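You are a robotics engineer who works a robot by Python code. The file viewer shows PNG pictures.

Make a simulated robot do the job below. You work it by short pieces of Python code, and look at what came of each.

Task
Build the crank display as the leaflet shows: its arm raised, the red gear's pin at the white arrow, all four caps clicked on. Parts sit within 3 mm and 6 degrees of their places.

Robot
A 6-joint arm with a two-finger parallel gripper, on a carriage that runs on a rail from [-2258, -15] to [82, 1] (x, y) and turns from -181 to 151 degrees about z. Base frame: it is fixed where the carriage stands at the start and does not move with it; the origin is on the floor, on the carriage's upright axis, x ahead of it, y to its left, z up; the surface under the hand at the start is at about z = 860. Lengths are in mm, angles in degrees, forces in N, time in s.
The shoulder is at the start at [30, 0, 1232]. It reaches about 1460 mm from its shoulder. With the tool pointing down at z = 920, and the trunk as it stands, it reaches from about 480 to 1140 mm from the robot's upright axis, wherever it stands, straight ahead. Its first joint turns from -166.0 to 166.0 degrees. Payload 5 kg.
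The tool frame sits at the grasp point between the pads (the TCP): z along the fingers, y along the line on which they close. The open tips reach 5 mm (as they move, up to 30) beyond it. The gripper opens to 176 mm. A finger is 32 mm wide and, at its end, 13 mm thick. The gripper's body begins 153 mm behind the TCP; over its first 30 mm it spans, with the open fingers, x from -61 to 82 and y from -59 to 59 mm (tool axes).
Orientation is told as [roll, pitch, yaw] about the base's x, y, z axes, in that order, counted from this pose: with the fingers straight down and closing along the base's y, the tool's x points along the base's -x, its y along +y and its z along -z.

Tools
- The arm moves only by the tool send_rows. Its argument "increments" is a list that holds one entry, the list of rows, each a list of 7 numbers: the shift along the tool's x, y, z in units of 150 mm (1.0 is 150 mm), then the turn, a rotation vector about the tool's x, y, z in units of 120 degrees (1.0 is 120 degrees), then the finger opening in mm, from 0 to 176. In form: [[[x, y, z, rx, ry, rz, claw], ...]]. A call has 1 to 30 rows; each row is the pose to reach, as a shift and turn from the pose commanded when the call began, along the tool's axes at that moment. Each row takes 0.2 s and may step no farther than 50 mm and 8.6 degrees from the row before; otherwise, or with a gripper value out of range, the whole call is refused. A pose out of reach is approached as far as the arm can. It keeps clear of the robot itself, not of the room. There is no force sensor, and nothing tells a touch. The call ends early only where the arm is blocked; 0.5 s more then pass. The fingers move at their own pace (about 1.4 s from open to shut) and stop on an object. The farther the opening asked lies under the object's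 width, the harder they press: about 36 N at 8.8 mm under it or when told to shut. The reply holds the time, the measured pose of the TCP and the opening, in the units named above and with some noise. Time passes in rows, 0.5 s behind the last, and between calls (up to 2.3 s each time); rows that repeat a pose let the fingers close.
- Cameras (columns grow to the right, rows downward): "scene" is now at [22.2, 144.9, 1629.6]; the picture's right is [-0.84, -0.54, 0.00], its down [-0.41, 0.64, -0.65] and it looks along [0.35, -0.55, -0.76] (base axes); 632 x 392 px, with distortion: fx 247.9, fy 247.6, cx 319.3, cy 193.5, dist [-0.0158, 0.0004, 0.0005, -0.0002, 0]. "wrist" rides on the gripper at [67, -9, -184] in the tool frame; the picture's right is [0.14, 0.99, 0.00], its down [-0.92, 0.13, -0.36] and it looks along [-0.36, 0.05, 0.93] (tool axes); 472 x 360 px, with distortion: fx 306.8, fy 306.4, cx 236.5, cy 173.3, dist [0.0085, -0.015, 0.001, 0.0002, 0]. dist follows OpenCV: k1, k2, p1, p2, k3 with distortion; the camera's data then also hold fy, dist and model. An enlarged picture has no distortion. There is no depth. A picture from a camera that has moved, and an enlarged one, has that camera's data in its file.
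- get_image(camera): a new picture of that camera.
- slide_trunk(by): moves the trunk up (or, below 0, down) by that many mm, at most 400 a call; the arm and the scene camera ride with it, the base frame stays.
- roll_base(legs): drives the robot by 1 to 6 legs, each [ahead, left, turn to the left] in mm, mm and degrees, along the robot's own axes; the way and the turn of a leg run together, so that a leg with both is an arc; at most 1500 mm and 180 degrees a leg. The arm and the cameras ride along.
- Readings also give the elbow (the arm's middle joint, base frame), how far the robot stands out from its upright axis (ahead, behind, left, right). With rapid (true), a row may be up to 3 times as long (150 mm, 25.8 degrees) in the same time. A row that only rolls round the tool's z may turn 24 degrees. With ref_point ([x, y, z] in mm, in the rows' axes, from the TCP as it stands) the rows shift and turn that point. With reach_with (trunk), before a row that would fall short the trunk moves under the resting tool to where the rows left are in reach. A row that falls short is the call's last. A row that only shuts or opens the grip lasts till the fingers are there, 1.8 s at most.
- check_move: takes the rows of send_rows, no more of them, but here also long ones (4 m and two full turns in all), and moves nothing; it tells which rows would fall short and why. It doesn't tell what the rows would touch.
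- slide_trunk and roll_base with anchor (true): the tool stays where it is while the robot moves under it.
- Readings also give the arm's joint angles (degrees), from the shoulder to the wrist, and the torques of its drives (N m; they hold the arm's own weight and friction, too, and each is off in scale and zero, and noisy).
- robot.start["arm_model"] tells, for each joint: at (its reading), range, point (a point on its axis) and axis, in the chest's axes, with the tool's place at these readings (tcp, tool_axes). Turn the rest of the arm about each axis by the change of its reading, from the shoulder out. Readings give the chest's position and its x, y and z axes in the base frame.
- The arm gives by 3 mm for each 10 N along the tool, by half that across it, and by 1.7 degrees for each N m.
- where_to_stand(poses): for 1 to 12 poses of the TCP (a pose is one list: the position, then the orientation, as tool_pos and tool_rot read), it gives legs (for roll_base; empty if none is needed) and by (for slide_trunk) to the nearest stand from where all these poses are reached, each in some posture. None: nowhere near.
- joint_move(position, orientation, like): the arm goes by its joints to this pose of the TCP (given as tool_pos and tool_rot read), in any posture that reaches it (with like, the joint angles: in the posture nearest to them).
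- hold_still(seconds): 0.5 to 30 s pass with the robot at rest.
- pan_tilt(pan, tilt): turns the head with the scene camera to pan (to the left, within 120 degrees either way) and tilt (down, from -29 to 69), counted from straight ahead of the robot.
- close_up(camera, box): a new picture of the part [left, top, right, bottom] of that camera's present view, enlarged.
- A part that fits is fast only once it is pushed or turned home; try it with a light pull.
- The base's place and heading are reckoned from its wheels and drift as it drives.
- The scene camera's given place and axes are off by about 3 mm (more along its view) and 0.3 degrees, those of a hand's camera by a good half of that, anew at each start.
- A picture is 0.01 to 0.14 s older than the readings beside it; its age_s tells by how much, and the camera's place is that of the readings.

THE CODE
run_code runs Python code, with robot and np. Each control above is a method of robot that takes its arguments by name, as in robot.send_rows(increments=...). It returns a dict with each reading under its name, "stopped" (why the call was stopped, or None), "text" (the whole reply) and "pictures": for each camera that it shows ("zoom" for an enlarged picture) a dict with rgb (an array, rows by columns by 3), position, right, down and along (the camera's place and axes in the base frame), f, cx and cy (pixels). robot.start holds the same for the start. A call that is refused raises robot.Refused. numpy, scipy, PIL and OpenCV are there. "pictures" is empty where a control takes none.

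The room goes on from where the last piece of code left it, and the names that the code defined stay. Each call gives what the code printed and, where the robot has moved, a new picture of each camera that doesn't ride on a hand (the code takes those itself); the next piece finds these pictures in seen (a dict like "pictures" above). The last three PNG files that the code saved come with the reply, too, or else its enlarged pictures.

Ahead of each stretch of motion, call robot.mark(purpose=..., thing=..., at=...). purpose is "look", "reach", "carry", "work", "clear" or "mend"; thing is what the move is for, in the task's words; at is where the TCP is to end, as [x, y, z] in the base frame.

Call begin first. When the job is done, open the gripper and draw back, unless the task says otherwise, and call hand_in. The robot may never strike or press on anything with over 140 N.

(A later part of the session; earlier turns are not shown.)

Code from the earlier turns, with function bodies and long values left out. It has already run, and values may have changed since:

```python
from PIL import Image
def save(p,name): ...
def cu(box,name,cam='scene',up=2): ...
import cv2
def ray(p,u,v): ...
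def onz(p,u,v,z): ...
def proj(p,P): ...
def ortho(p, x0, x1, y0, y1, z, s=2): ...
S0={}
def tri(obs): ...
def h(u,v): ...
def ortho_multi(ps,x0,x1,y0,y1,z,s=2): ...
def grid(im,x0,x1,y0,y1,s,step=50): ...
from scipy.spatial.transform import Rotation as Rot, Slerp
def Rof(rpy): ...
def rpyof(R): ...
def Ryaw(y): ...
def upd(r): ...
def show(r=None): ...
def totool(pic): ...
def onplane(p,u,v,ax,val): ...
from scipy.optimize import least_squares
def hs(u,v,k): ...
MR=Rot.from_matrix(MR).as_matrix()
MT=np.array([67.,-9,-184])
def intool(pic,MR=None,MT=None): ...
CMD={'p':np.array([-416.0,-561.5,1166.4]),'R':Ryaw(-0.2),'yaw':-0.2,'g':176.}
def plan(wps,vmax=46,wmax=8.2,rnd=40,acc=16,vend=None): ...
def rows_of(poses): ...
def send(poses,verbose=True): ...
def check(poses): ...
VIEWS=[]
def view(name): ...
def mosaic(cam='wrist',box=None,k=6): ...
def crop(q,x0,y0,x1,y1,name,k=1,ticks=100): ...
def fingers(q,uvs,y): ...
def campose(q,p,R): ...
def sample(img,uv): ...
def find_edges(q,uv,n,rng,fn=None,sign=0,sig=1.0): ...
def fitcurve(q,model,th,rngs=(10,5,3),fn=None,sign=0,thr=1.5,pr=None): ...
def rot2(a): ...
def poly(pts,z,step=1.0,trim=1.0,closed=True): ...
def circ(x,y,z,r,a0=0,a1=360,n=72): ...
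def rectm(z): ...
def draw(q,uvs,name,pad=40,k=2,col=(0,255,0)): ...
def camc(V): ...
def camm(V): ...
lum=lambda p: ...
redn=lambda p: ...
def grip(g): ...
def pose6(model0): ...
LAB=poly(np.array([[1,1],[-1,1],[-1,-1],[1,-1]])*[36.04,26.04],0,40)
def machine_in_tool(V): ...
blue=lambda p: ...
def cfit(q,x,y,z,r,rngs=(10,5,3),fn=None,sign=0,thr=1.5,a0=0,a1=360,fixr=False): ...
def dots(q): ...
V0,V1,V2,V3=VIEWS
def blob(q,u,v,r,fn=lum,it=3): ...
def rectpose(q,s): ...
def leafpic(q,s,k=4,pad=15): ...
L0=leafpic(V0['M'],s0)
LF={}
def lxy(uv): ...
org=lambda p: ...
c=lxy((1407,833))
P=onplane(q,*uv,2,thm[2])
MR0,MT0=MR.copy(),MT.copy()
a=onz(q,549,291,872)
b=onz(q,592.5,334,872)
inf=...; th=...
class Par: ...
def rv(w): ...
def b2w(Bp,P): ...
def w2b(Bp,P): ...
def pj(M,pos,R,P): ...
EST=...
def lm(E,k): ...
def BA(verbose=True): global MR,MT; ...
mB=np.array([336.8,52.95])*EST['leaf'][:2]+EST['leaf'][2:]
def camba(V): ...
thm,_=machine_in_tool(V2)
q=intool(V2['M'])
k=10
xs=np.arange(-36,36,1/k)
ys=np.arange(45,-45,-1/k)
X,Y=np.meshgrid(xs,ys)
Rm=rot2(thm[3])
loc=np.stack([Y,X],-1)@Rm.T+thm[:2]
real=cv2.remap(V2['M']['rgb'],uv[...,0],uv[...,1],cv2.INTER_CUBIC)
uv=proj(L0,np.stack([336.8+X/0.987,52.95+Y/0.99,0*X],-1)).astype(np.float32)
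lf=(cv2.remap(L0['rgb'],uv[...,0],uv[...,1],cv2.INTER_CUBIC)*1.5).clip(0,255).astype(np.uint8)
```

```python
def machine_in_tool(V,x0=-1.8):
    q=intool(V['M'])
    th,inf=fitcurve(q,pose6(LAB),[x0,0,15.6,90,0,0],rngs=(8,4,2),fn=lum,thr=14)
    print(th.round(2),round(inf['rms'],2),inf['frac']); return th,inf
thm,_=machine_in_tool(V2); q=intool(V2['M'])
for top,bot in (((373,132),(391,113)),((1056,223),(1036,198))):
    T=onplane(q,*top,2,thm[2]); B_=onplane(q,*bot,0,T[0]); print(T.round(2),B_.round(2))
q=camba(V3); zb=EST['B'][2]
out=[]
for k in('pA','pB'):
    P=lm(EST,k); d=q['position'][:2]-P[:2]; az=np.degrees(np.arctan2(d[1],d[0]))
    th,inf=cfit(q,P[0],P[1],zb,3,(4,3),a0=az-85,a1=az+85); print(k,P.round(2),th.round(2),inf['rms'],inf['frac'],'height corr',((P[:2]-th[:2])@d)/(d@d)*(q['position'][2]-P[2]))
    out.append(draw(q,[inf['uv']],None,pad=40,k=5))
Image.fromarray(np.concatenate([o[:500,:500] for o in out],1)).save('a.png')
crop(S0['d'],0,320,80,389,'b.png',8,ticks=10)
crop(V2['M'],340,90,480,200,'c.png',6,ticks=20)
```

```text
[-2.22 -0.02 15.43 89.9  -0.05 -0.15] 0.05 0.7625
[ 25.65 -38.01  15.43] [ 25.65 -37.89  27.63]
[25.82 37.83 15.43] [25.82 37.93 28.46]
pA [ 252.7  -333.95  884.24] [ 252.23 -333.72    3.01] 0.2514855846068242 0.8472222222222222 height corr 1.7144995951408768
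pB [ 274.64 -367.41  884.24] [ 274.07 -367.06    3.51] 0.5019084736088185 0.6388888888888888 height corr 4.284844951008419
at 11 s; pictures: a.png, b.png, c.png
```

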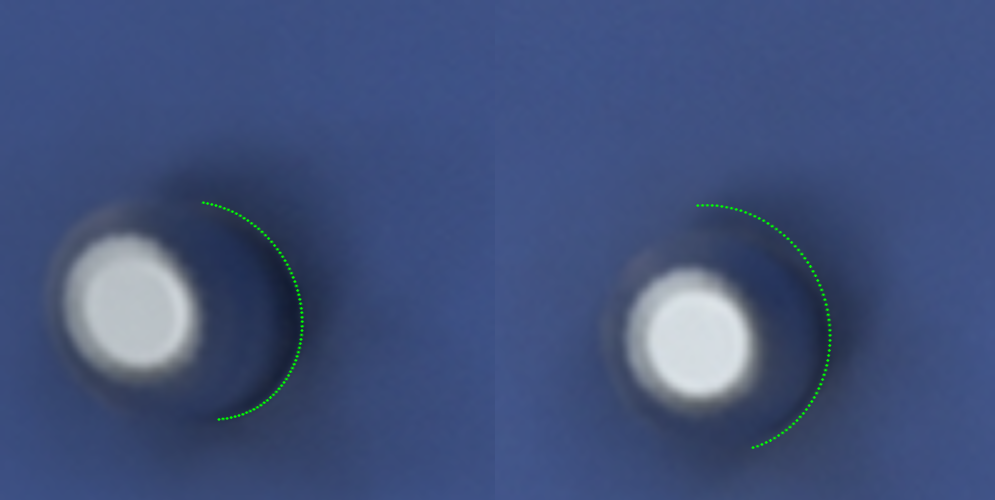

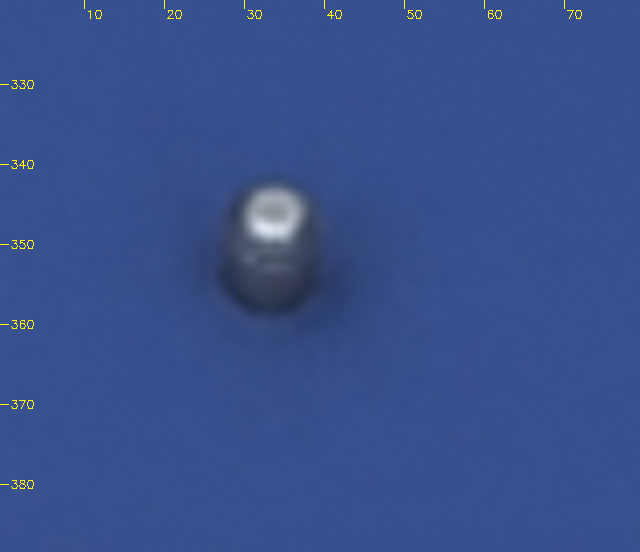

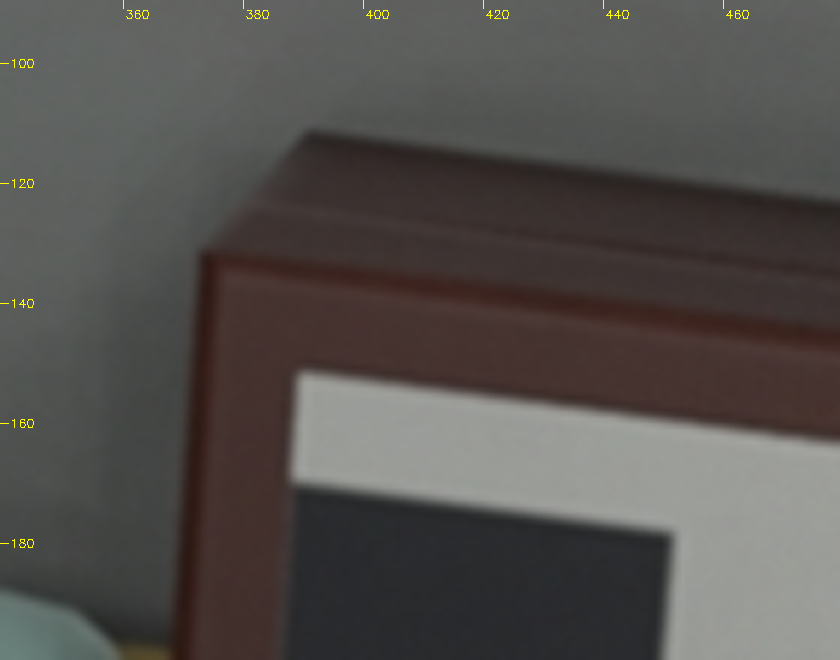

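```python
import inspect
PRI=[]  # extra priors
def BA(verbose=True,fix=()):
    global MR,MT
    Vs=[V for V in VIEWS if V.get('obs')]
    for V in Vs: EST.setdefault('v_'+V['name'],np.zeros(6))
    pa=Par()
    for k,v in EST.items(): pa.add(k,v)
    x0=np.array(pa.x)
    for V in Vs:
        V['Rc']=Ryaw(V['yaw']); V['Rg']=np.array([V['M']['right'],V['M']['down'],V['M']['along']]).T
    def lg(R): return np.degrees(np.array([R[2,1]-R[1,2],R[0,2]-R[2,0],R[1,0]-R[0,1]])/2)
    def f(x,rep=False):
        E={k:x[s] for k,s in pa.idx.items()}; r=[]
        mr=rv(E['mount'][3:])@MR0; mt=MT0+E['mount'][:3]
        r+=list(E['mount'][:3]/1.5)+list(E['mount'][3:]/0.2)
        Pm=mt+rv(E['mount'][3:])@(np.array([-0.53,-0.14,15.65])-MT0); r+=[Pm[1]/0.2,(E['mount'][5]-0.3)/0.15]
        r+=[(E['zs'][0]-0.5)/0.3,(E['hp'][0]-7)/0.4,(E['hq'][0]-9)/2]+list(E['off']/3)
        for k in ['d%d'%i for i in range(13)]+['pG','pY','pT','pW']: r+=list((LF[k]*E['leaf'][:2]+E['leaf'][2:]-E[k])/(0.15 if k[0]=='d' else 0.3))
        r+=list((np.array([380,246])*E['leaf'][:2]+E['leaf'][2:]-E['WH'])/0.2)+list(E['leaf'][2:]/0.2)+[(E['WH'][0]/E['WH'][1]-1.5343)/0.004]
        r+=[(11.04*E['leaf'][1]+E['leaf'][3]-E['st'][1])/0.3,(E['st'][3]-11)]
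        for pf in PRI: r+=list(np.atleast_1d(pf(E)))
        LMc={}
        for V in Vs:
            d=E['v_'+V['name']]; P=V['cmd']+d[:3]; R=rv(d[3:])@V['Rc']
            w=V.get('w',1.); off=E[V.get('off','off')]
            r+=list(w*d[:3]/1.0)+list(w*d[3:]/0.2)
            r+=list(w*(P+off-V['p'])/0.8)+list(w*lg(R@V['R'].T)/0.1)
            r+=list(w*(P+off+R@MT0-V['M']['position'])/0.9)+list(w*lg(R@MR0@V['Rg'].T)/0.1)
            ee=[]; cp=P+R@mt; cR=R@mr
            for k,uv in V['obs'].items():
                if k not in LMc: LMc[k]=lm(E,k)
                e=pj(V['M'],cp,cR,LMc[k])-uv; r+=list(e/(0.6 if k[0] in'spwb' else 0.3))
                if rep: ee.append((k,e.round(1).tolist()))
            if rep: print(V['name'],d.round(2),[x for x in ee if np.abs(x[1]).max()>0.7])
        return np.r_[r,(x-x0)*1e-3]
    sol=least_squares(f,x0,loss='soft_l1',f_scale=2,max_nfev=25,x_scale='jac')
    for k,s in pa.idx.items(): EST[k]=sol.x[s]
    MR=rv(EST['mount'][3:])@MR0; MT=MT0+EST['mount'][:3]
    if verbose:
        f(sol.x,True); C=np.linalg.inv(sol.jac.T@sol.jac); sd=np.sqrt(np.diag(C))
        for k in EST:
            if k[0] not in 'dv' and sd[pa.idx[k]].min()<50: print(k,EST[k].round(3),'+-',sd[pa.idx[k]].round(2))
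PRI.append(lambda E:(E['B'][2]-(E['mach'][2]-2))/1.0)
BA()
mB=np.array([336.8+0.4,52.95-0.22])*EST['leaf'][:2]+EST['leaf'][2:]; print('machine centre',mB,'pegs rel',EST['pA']-mB,EST['pB']-mB)
mT=(EST['pA']-[10,-12]+EST['pB']-[-12,22])/2; print(mT)
thm,_=machine_in_tool(V3)
yaw=EST['B'][3]-360+(thm[3]-90); Pw=b2w(EST['B'],np.r_[mT,0]); tcp=Pw-Ryaw(yaw)@[thm[0],thm[1],0]; tcp[2]=EST['B'][2]+7+4+thm[2]+14
print(tcp,yaw)
ps=plan([(tcp+[0,0,25],yaw,66),(tcp,yaw,66)],rnd=25,acc=14); check(ps); send(ps)
V=view('m_pre'); V['M']=mosaic(box=[0,0,472,335]); crop(V['M'],0,0,3000,3000,'a.png',0.5)
```

```text
m_hi [-0.63  0.12  0.64  0.17  0.46 -0.03] []
m_lo [ 0.7  -0.72  0.29  0.15  0.2  -0.08] []
m_mid [-0.23  0.66 -0.95 -0.04  0.07  0.05] []
mount [-1.402  0.126 -0.011 -0.066 -0.081  0.208] +- [0.75 0.44 1.5  0.1  0.1  0.13]
B [ 592.592 -290.997  874.554  180.392] +- [1.29 1.21 1.76 0.14]
WH [372.947 242.128] +- [1.1  0.64]
zs [0.578] +- [0.26]
off [-1.516  0.606  0.32 ] +- [0.69 0.7  0.71]
mach [ 276.551 -591.615  875.846   20.053] +- [0.65 0.81 1.64 0.14]
leaf [ 0.98   0.984 -0.05   0.325] +- [0.   0.   0.2  0.23]
st [372.355  11.554 322.961  11.   ] +- [1.1  0.14 1.   1.  ]
hp [7.] +- [0.4]
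pA [340.851  39.773] +- [1.04 0.22]
pB [318.882  73.735] +- [1.   0.29]
pG [24.246 60.041] +- [0.37 0.39]
pY [59.794 76.647] +- [0.4 0.4]
pT [147.113  69.355] +- [0.58 0.39]
pW [175.992  54.141] +- [0.66 0.38]
hq [9.] +- [2.]
machine centre [330.54781678  52.22593676] pegs rel [ 10.30306959 -12.45249472] [-11.66544645  21.50859171]
[330.86662835  51.75398526]
[-2.26 -0.03 15.56 89.9  -0.01 -0.07] 0.05 0.7625
[ 264.34357297 -345.02926589  915.11479719] -179.70467702418773
every row is in reach
t 13.1 pos [263.0, -344.6, 917.5] rot [-0.1, 0.0, -179.8] open 75.7 stopped None
   q [45.0, 37.5, 0.0, 141.5, 3.4, 1.0, 131.1] tau [-0.1, -50.92, -0.06, -4.72, 0.0, 0.09, -0.41]
   meas-cmd [-1.34  0.43  2.39] [ 0.1  0.  -0.1] rows 8
at 13 s; pictures: scene, a.png
```

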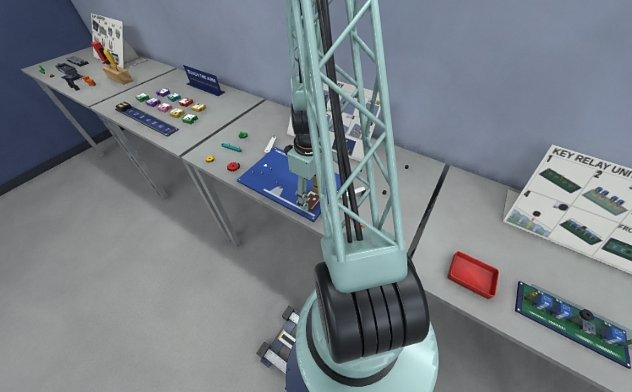

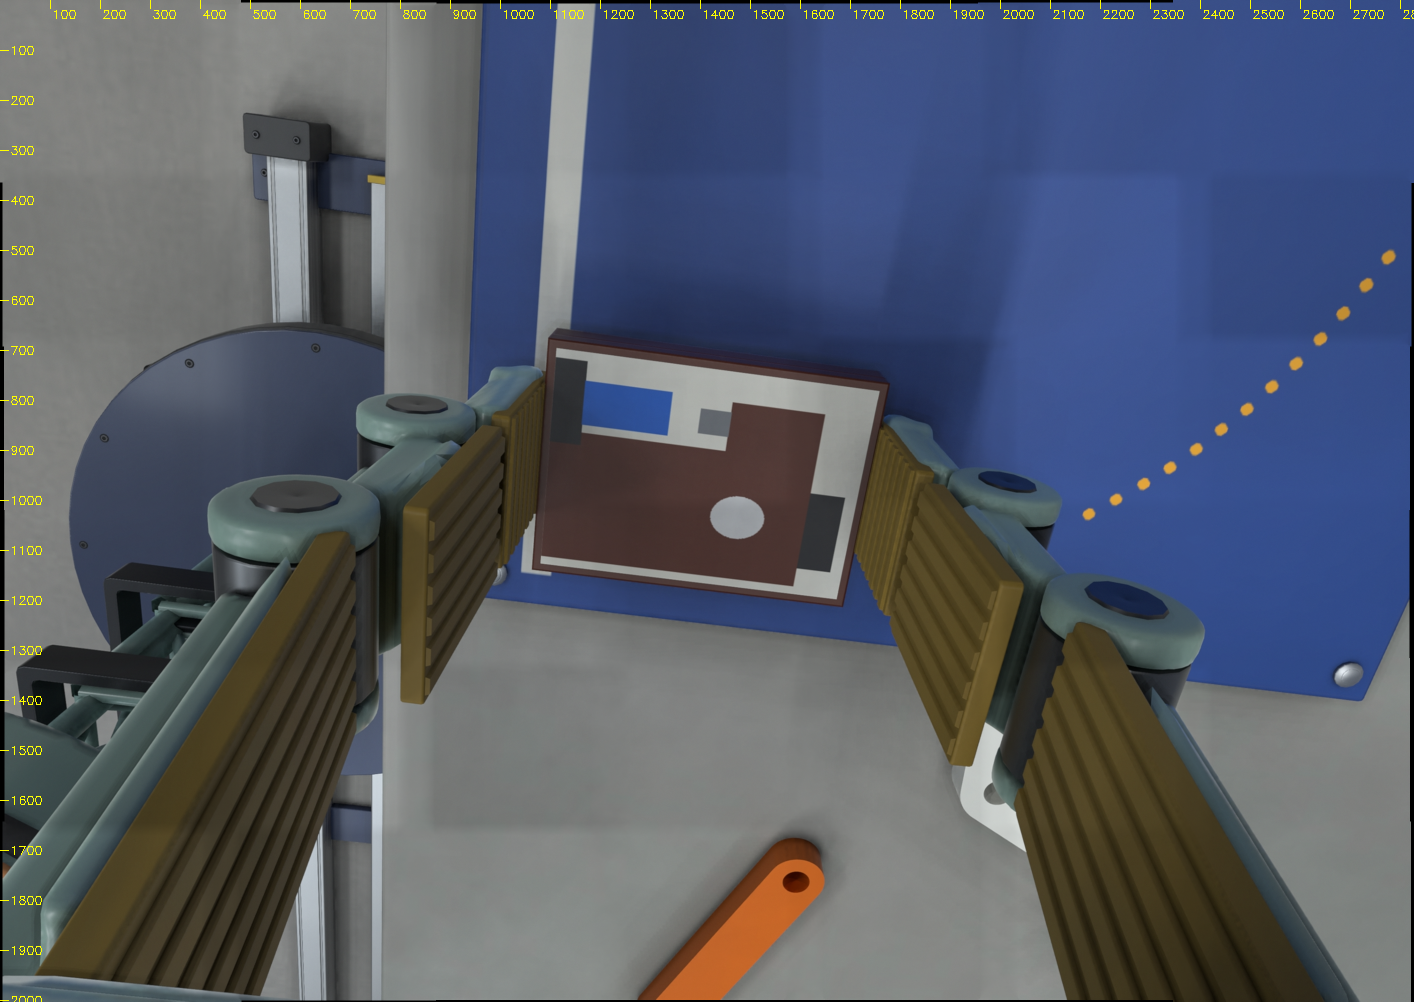

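```python
V4=V; V['obs']={}
def add_dots(V,q=None):
    q=q or camc(V); zb=EST['B'][2]
    for k in range(13):
        P=lm(EST,'d%d'%k); uv=proj(q,P)
        if not(25<uv[0]<q['rgb'].shape[1]-25 and 25<uv[1]<q['rgb'].shape[0]-25): continue
        r=int(2.6*q['f']/np.linalg.norm(P-q['position']))+3
        x0,y0=max(0,int(uv[0]-r)),max(0,int(uv[1]-r)); a=q['rgb'][y0:y0+2*r,x0:x0+2*r].astype(int); m=(a[...,0]-a[...,2]>50)&(a[...,0]>120)
        if m.sum()<40: continue
        yy,xx=np.nonzero(m); P=onz(q,x0+xx.mean(),y0+yy.mean(),zb)
        th,inf=cfit(q,P[0],P[1],zb,1.6,(8,4,2),fn=blue)
        if inf['frac']>0.9 and inf['rms']<0.7 and abs(th[2]-1.6)<0.15: V['obs']['d%d'%k]=inf['c']
def add_screw(V,k,q=None,uv=None):
    q=q or camc(V); P=lm(EST,k)
    if uv is not None: P=onz(q,*uv,P[2])
    th,inf=cfit(q,P[0],P[1],P[2],4,(14,8,4,3),fn=blue,thr=4); print(k,th.round(2),round(inf['rms'],2),inf['frac'])
    if inf['frac']>0.8: V['obs'][k]=inf['c']
add_dots(V); add_screw(V,'sTR'); print(V['obs'].keys())
def vpose(E,V):
    d=E['v_'+V['name']]; P=V['cmd']+d[:3]; R=rv(d[3:])@Ryaw(V['yaw'])
    return P+R@(MT0+E['mount'][:3]), R@rv(E['mount'][3:])@MR0
def backB(E,V,uv,z=0):
    cp,cR=vpose(E,V); M=V['M']; d=cR@np.array([(uv[0]-M['cx'])/M['f'],(uv[1]-M['cy'])/M['f'],1]); Bp=E[V.get('B','B')]
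    return w2b(Bp,cp+d*(Bp[2]+z-cp[2])/d[2])
def add_strip(V,X0,X1,q=None):
    q=q or camc(V); Bp=EST[V.get('B','B')]
    def m(t):
        P1,T1=poly([[X0,t[0]+t[2]/2],[X1,t[1]+t[2]/2]],0,30,closed=False); P2,T2=poly([[X1,t[1]-t[2]/2],[X0,t[0]-t[2]/2]],0,30,closed=False)
        P=np.r_[P1,P2];T=np.r_[T1,T2]; return b2w(Bp,P),b2w(Bp,T)-b2w(Bp,0*T)
    th,inf=fitcurve(q,m,[11.5,11.5,8.2],(20,8,3),fn=lambda p:p[...,0],thr=10); print('strip',th.round(2),inf['rms'],inf['frac'])
    uvs=[proj(q,b2w(Bp,[X,Y,0])) for X,Y in((X0,th[0]),(X1,th[1]))]
    PRI.append(lambda E,V=V,uvs=uvs:[(backB(E,V,uv)[1]-E['st'][1])/0.05 for uv in uvs])
add_strip(V,235,300)
crop(V['M'],1000,1090,1150,1190,'a.png',8,ticks=20)
q=camc(V); a=onz(q,1042,1143,874.5); b=onz(q,1100,1150,874.5)
th,inf=fitcurve(q,lambda t: poly([a[:2]+[t[0],0],b[:2]+[t[0],0]],874.5,12,trim=0.7,closed=False),[0],(5,3),fn=lambda p:p[...,0],thr=10); print(th,inf['rms'],inf['frac'])
uvE=inf['e'].mean(0); print(uvE)
PRI.append(lambda E,V=V,uv=uvE:(backB(E,V,uv)[0]-E['st'][0])/0.06)
BA()
```

```text
sTR [ 221.71 -534.94    4.26] 0.79 0.7916666666666666
dict_keys(['d0', 'd1', 'd2', 'd3', 'd4', 'd5', 'd6', 'd7', 'd8', 'd9', 'd10', 'd11', 'd12'])
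strip [11.13 11.26  8.12] 0.09486671755445111 1.0
[-0.18398288] 0.050593256263887554 1.0
[1070.91966805 1147.72647803]
m_hi [-0.69  0.18  0.35  0.18  0.46 -0.04] []
m_lo [ 0.61 -0.63 -0.02  0.15  0.21 -0.09] []
m_mid [-0.21  0.78 -1.1  -0.04  0.07  0.05] []
m_pre [ 0.13 -0.24  0.75  0.12 -0.01 -0.09] []
mount [-1.56   0.249 -0.015 -0.045 -0.05   0.231] +- [0.57 0.38 1.5  0.09 0.08 0.12]
B [ 592.639 -290.743  874.142  180.393] +- [1.03 0.96 1.7  0.13]
WH [373.047 242.281] +- [0.96 0.55]
zs [0.601] +- [0.24]
off [-1.39   0.53   0.615] +- [0.6  0.6  0.62]
mach [ 276.477 -591.553  875.496   20.023] +- [0.58 0.63 1.6  0.13]
leaf [ 0.981  0.985 -0.047  0.391] +- [0.   0.   0.2  0.23]
st [372.451  11.558 323.01   11.   ] +- [0.97 0.13 0.88 1.  ]
hp [7.] +- [0.4]
pA [340.924  39.824] +- [0.92 0.2 ]
pB [318.939  73.83 ] +- [0.88 0.25]
pG [24.253 60.147] +- [0.37 0.37]
pY [59.806 76.764] +- [0.39 0.38]
pT [147.137  69.467] +- [0.53 0.38]
pW [176.02   54.243] +- [0.59 0.37]
hq [9.] +- [2.]
at 13 s; pictures: a.png
```

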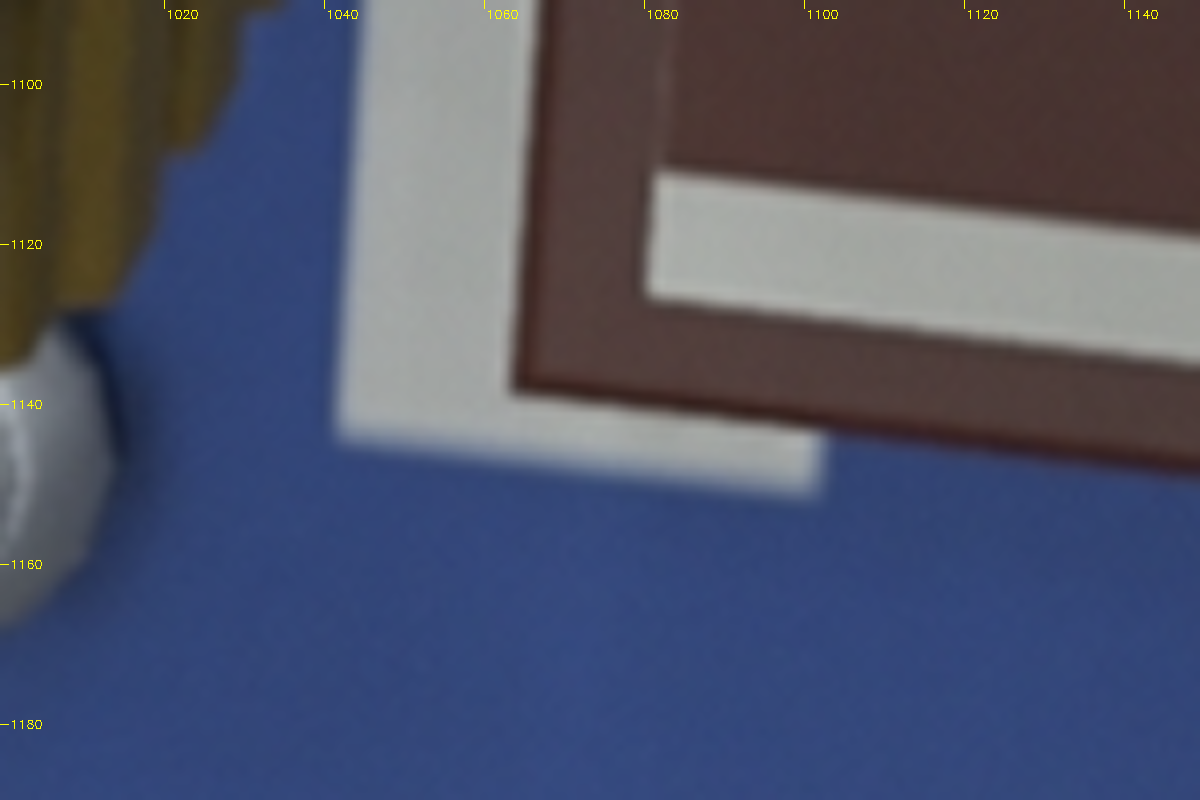

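```python
def tpose(V):
    d=EST['v_'+V['name']]; return V['cmd']+d[:3],rv(d[3:])@Ryaw(V['yaw'])
thm,_=machine_in_tool(V4,-2.4)
P,R=tpose(V4); bot=P+R@[thm[0],thm[1],thm[2]+14]; ax=R@np.r_[rot2(thm[3])@[1,0],0]
mT=(EST['pA']-[10,-12]+EST['pB']-[-12,22])/2
mB=np.array([336.8+0.4,52.95-0.22])*EST['leaf'][:2]+EST['leaf'][2:]
print('now',w2b(EST['B'],bot).round(2),np.degrees(np.arctan2(ax[1],ax[0]))-EST['B'][3]+360,'target',mT,mB, 'peg dir',np.degrees(np.arctan2(*(EST['pB']-EST['pA'])[::-1])),np.degrees(np.arctan2(34,-22)))
```

```text
[-2.32 -0.   15.61 89.93  0.01 -0.04] 0.05 0.7625
now [330.85  52.2   12.11] 89.88914644361193 target [330.93175172  51.82691545] [330.59743458  52.32631862] peg dir 122.88290414786684 122.90524292298791
at 13 s; pictures: none, as the robot has not moved
```

```python
def line(dp,n,dyaw=0,g=None,start=None):
    P0,y0,g0=start or (CMD['p'].copy(),CMD['yaw'],CMD['g']); g=g0 if g is None else g
    return [(P0+np.array(dp,float)*(i+1)/n,y0+dyaw*(i+1)/n,g0+(g-g0)*(i+1)/n) for i in range(n)]
ps=line([0,0.2,-4],1,0.1); ps+=line([0,0,-10],4,start=ps[-1])
send(ps)
V=view('m_in'); V['M']=mosaic(box=[130,0,472,240]); V['obs']={}; V['w']=0.3
add_dots(V); add_strip(V,240,295); print(V['obs'].keys())
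def solveview(V,extra=()):
    E=dict(EST); key='v_'+V['name']; Rc=Ryaw(V['yaw']); w=V.get('w',1.)
    L={k:lm(EST,k) for k in V['obs']}
    def f(d):
        E[key]=d; cp,cR=vpose(E,V); r=list(w*d[:3]/1.0)+list(w*d[3:]/0.2)
        for k,uv in V['obs'].items(): r+=list((pj(V['M'],cp,cR,L[k])-uv)/(0.6 if k[0] in'spwb' else 0.3))
        for pf in extra: r+=list(np.atleast_1d(pf(E)))
        return np.array(r)
    sol=least_squares(f,np.zeros(6),loss='soft_l1',f_scale=2); EST[key]=sol.x
    print('view',sol.x.round(2),'+-',np.sqrt(np.diag(np.linalg.inv(sol.jac.T@sol.jac))).round(2),'max res',np.abs(sol.fun[6:]).max().round(1))
solveview(V,PRI[-1:])
thm,_=machine_in_tool(V,-2.4); P,R=tpose(V); bot=P+R@[thm[0],thm[1],thm[2]+14]; print(w2b(EST['B'],bot).round(2))
crop(V['M'],0,0,3000,3000,'a.png',0.7)
```

```text
t 14.4 pos [262.9, -343.8, 904.8] rot [0.1, 0.0, -179.8] open 75.8 stopped None
   q [44.9, 39.1, 0.0, 141.6, 2.8, -0.8, 131.9] tau [-1.27, -46.51, -0.32, -4.92, 0.27, 1.03, -0.53]
   meas-cmd [-1.44  1.03  3.69] [-0.1 -0.  -0.2] rows 5
strip [11.54 11.74  8.1 ] 0.05130290810960602 1.0
dict_keys(['d2', 'd3', 'd4', 'd5', 'd6', 'd7', 'd8', 'd9', 'd10', 'd11', 'd12'])
view [-0.13  0.11  1.68 -0.11 -0.01 -0.2 ] +- [0.19 0.13 0.26 0.15 0.15 0.06] max res 0.5
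[-2.31 -0.01 15.58 89.92  0.02 -0.1 ] 0.06 0.7625
[331.09  51.76  -0.92]
at 14 s; pictures: scene, a.png
```

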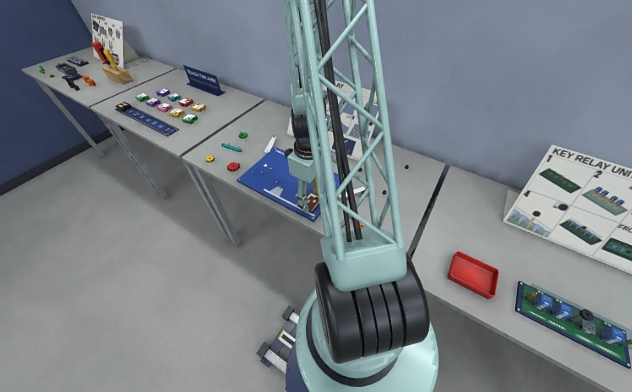

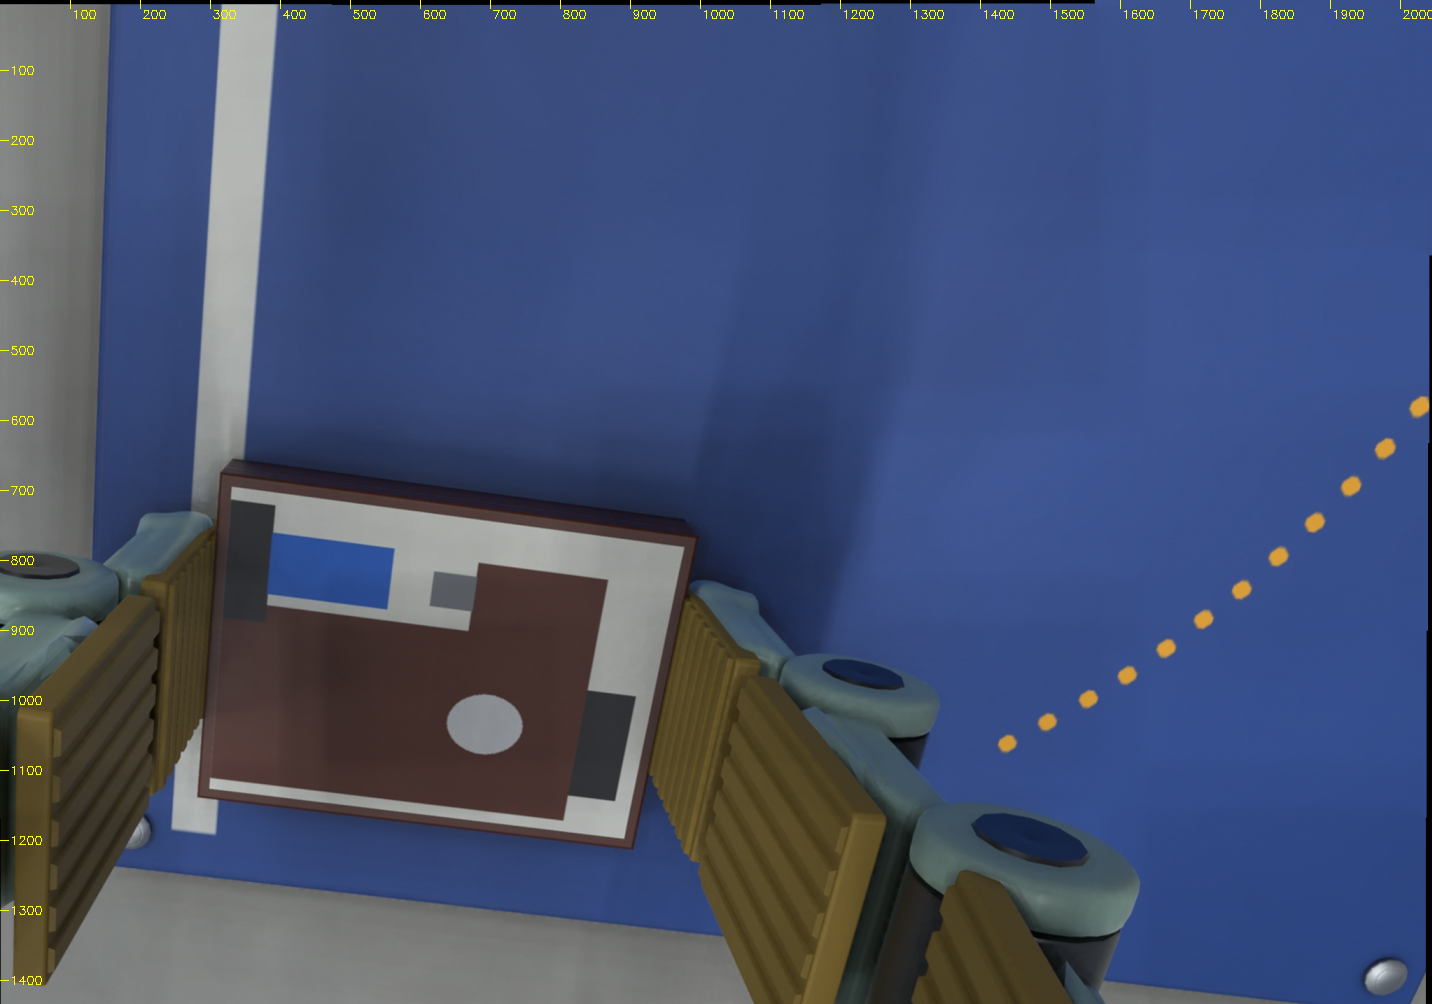

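```python
robot.mark(purpose='work',thing='coffee machine',at=[264,-345,903])
send(line([0,0,-4.5],2))
V=view('m_in2'); V['M']=mosaic(box=[130,0,472,240]); V['obs']={}; V['w']=0.15
qq=campose(V['M'],V['cmd']+[0,0,6],Ryaw(V['yaw']))
add_dots(V,qq); add_strip(V,240,295,qq); print(V['obs'].keys())
solveview(V,PRI[-1:])
thm,_=machine_in_tool(V,-2.4); P,R=tpose(V); bot=P+R@[thm[0],thm[1],thm[2]+14]; print(w2b(EST['B'],bot).round(2))
```

```text
t 15.0 pos [262.9, -343.8, 904.8] rot [0.1, 0.0, -179.8] open 75.8 stopped None
   q [44.9, 39.1, 0.0, 141.6, 2.6, -0.8, 132.0] tau [-0.92, -40.08, -0.18, -1.93, 0.0, 0.76, -0.2]
   meas-cmd [-1.44  1.03  8.19] [-0.1 -0.  -0.2] rows 2
strip [11.39 11.59  8.16] 0.04715341576163185 1.0
dict_keys(['d2', 'd3', 'd4', 'd5', 'd6', 'd7', 'd8', 'd9', 'd10', 'd11', 'd12'])
view [-0.13  0.17  6.16 -0.08 -0.   -0.2 ] +- [0.2  0.14 0.27 0.16 0.16 0.06] max res 0.6
[-2.32  0.01 15.59 89.92  0.02 -0.12] 0.06 0.7625
[331.1   51.71  -0.95]
at 15 s; pictures: scene, 271_zoom.png, 272_zoom.png, 273_zoom.png
```

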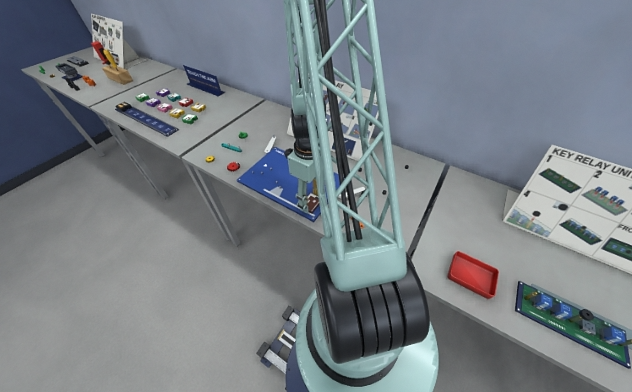

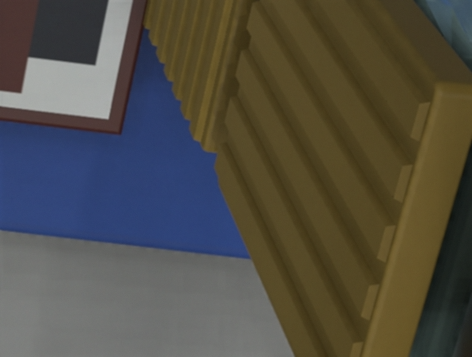

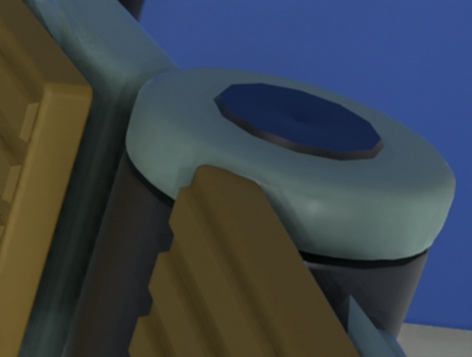

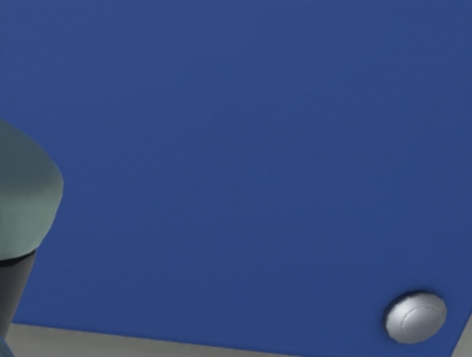

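```python
def bp(X,Y,Z=0): return b2w(EST['B'],[X,Y,Z])
def corr(q,d):
    q=dict(q); R=rv(d[3:]); q['position']=np.array(q['position'])+d[:3]
    for k in('right','down','along'): q[k]=R@np.array(q[k])
    return q
qb=S0['b']
ob={k:blob(qb,*h(*uv),3,org) for k,uv in {'d0':(933,301),'d12':(1022,443),'d6':(989,365)}.items()}
ob.update({k:np.array(h(*uv)) for k,uv in {'sTL':(513,56),'sTR':(1187,352),'sBR':(921,744),'sBL':(192,359)}.items()})
sol=least_squares(lambda d: np.r_[np.concatenate([(proj(corr(qb,d),lm(EST,k))-uv)/0.4 for k,uv in ob.items()]),d[:3]/4,d[3:]/0.4],np.zeros(6))
dS=sol.x; print(dS.round(2),(sol.fun[:-6]*0.4).round(1))
qa=corr(S0['a'],dS)
def vert(q,top,bot,zb):
    Bt=onz(q,*bot,zb); o,dd=ray(q,*top); t=((Bt-o)[:2]@dd[:2])/(dd[:2]@dd[:2]); return (o+t*dd).round(1),Bt.round(1)
o=ortho(qa,640,860,-570,-270,872,5); Image.fromarray(grid(o,640,860,-570,-270,5,20)).save('a.png')
crop(qa,175,230,280,315,'b.png',10,ticks=10)
crop(qa,130,110,285,190,'c.png',8,ticks=10)
```

```text
[ 0.86 -3.49  2.03  0.1   0.07 -0.18] [ 0.2  0.4  0.2  0.2  0.3  0.4 -0.2 -0.  -0.1 -0.5 -0.2 -0.4 -0.1 -0.1]
at 15 s; pictures: a.png, b.png, c.png
```

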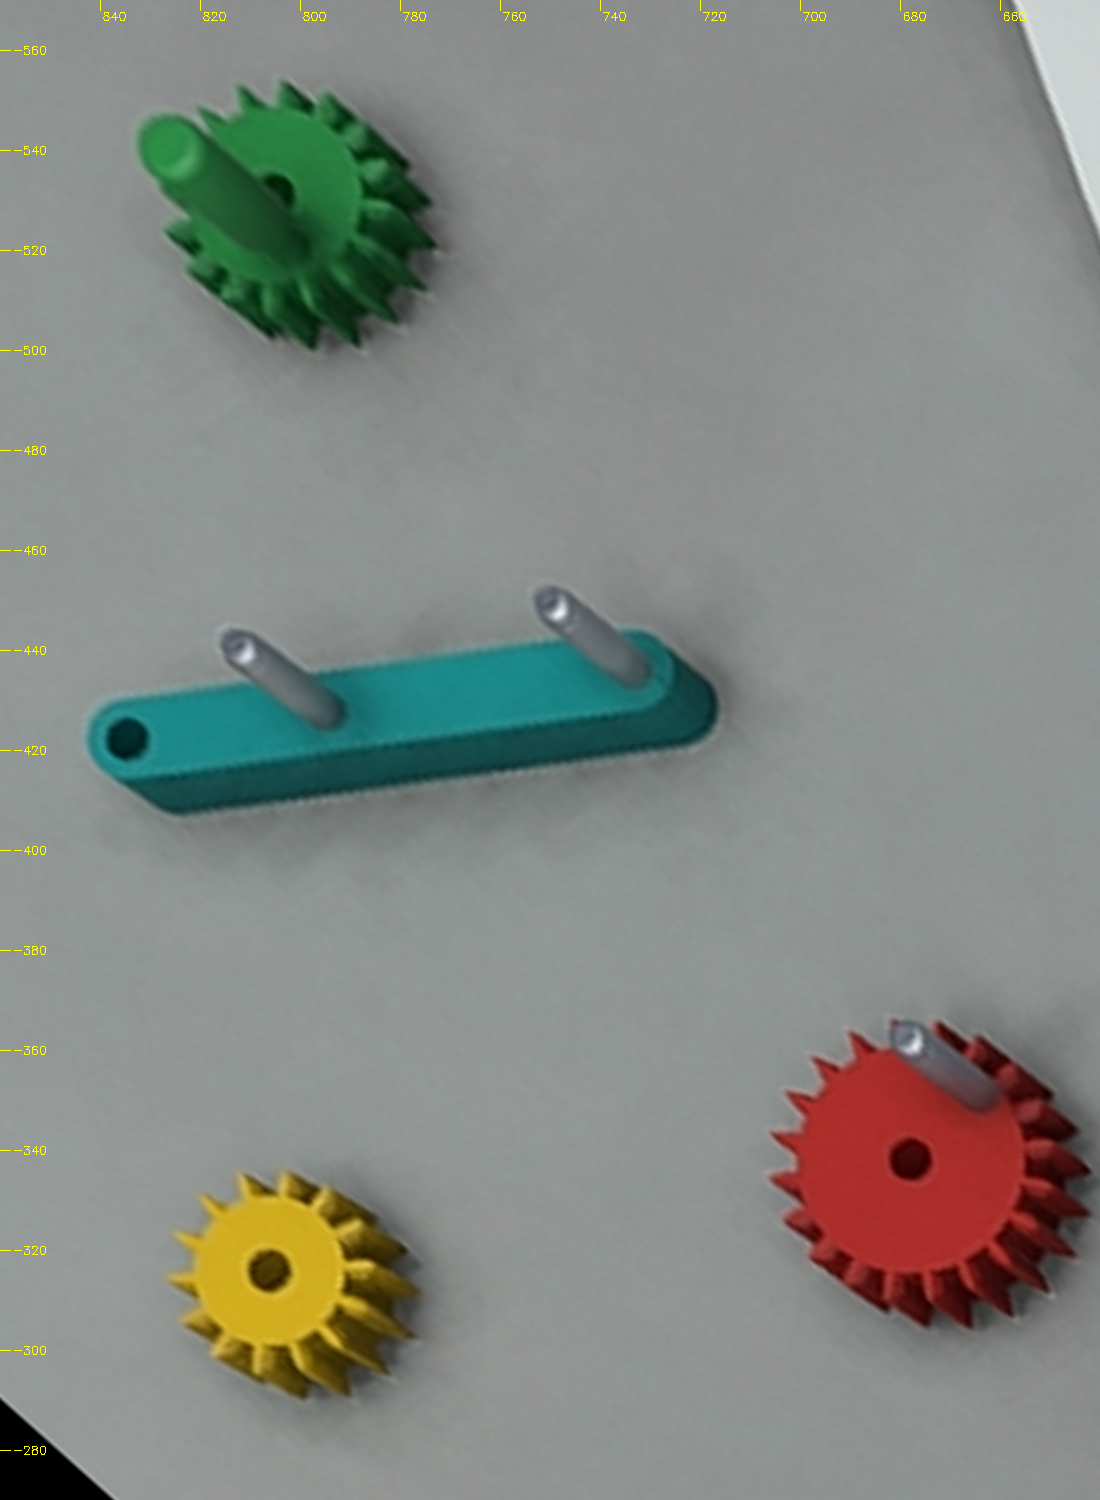

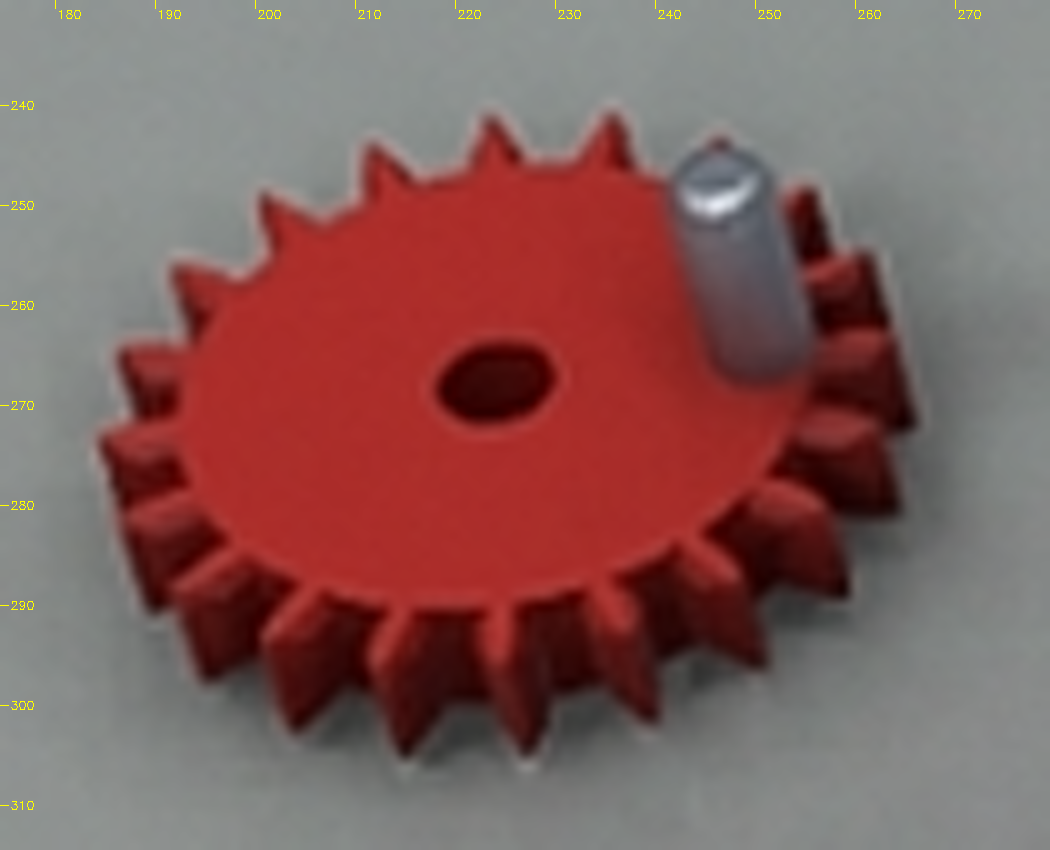

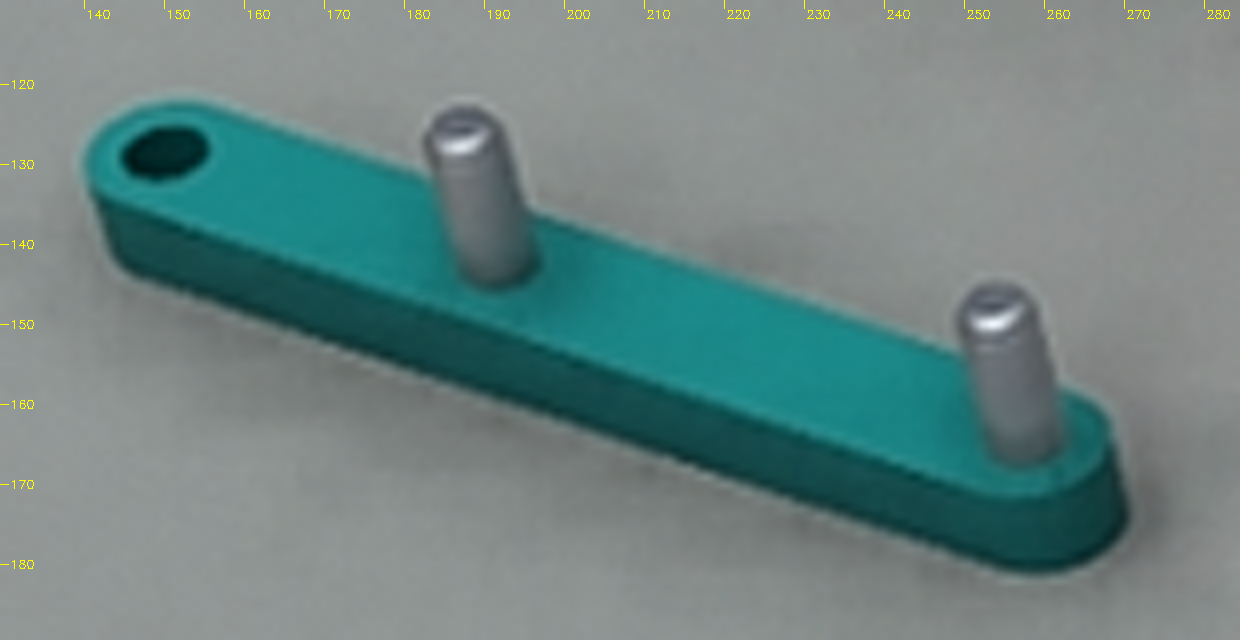

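```python
robot.mark(purpose='clear',thing='coffee machine',at=[264,-345,935])
P0=CMD['p'].copy(); y0=CMD['yaw']
ps=[(np.r_[P0[:2],902.5],y0,66),(np.r_[P0[:2],902.5],y0,88)]
send(ps)
robot.mark(purpose='reach',thing='red gear',at=[678,-338,893])
ps=plan([([P0[0],P0[1],945],y0,88),([510,-345,985],-180.5,70)],rnd=30)
check(ps); send(ps)
V=view('pegs1'); V['M']=mosaic(box=[60,0,472,335]); crop(V['M'],0,0,3000,3000,'a.png',0.6)
```

```text
t 16.4 pos [263.1, -343.3, 903.4] rot [0.0, 0.0, -179.8] open 88.0 stopped None
   q [45.0, 39.2, 0.0, 141.7, 0.3, -0.9, 134.3] tau [-0.62, -49.56, -1.44, -5.14, -0.01, -0.08, -0.45]
   meas-cmd [-1.24  1.53  0.9 ] [ 0.   0.  -0.2] rows 2
every row is in reach
t 18.7 pos [509.1, -344.3, 985.8] rot [-0.1, -0.3, 179.4] open 71.0 stopped None
   q [30.1, 37.5, 0.0, 116.0, -0.1, 26.7, 150.4] tau [-1.18, -57.47, -0.52, -14.28, -0.01, 0.14, -0.46]
   meas-cmd [-0.9  0.7  0.8] [ 0.1  0.3 -0.1] rows 9
at 19 s; pictures: scene, a.png
```

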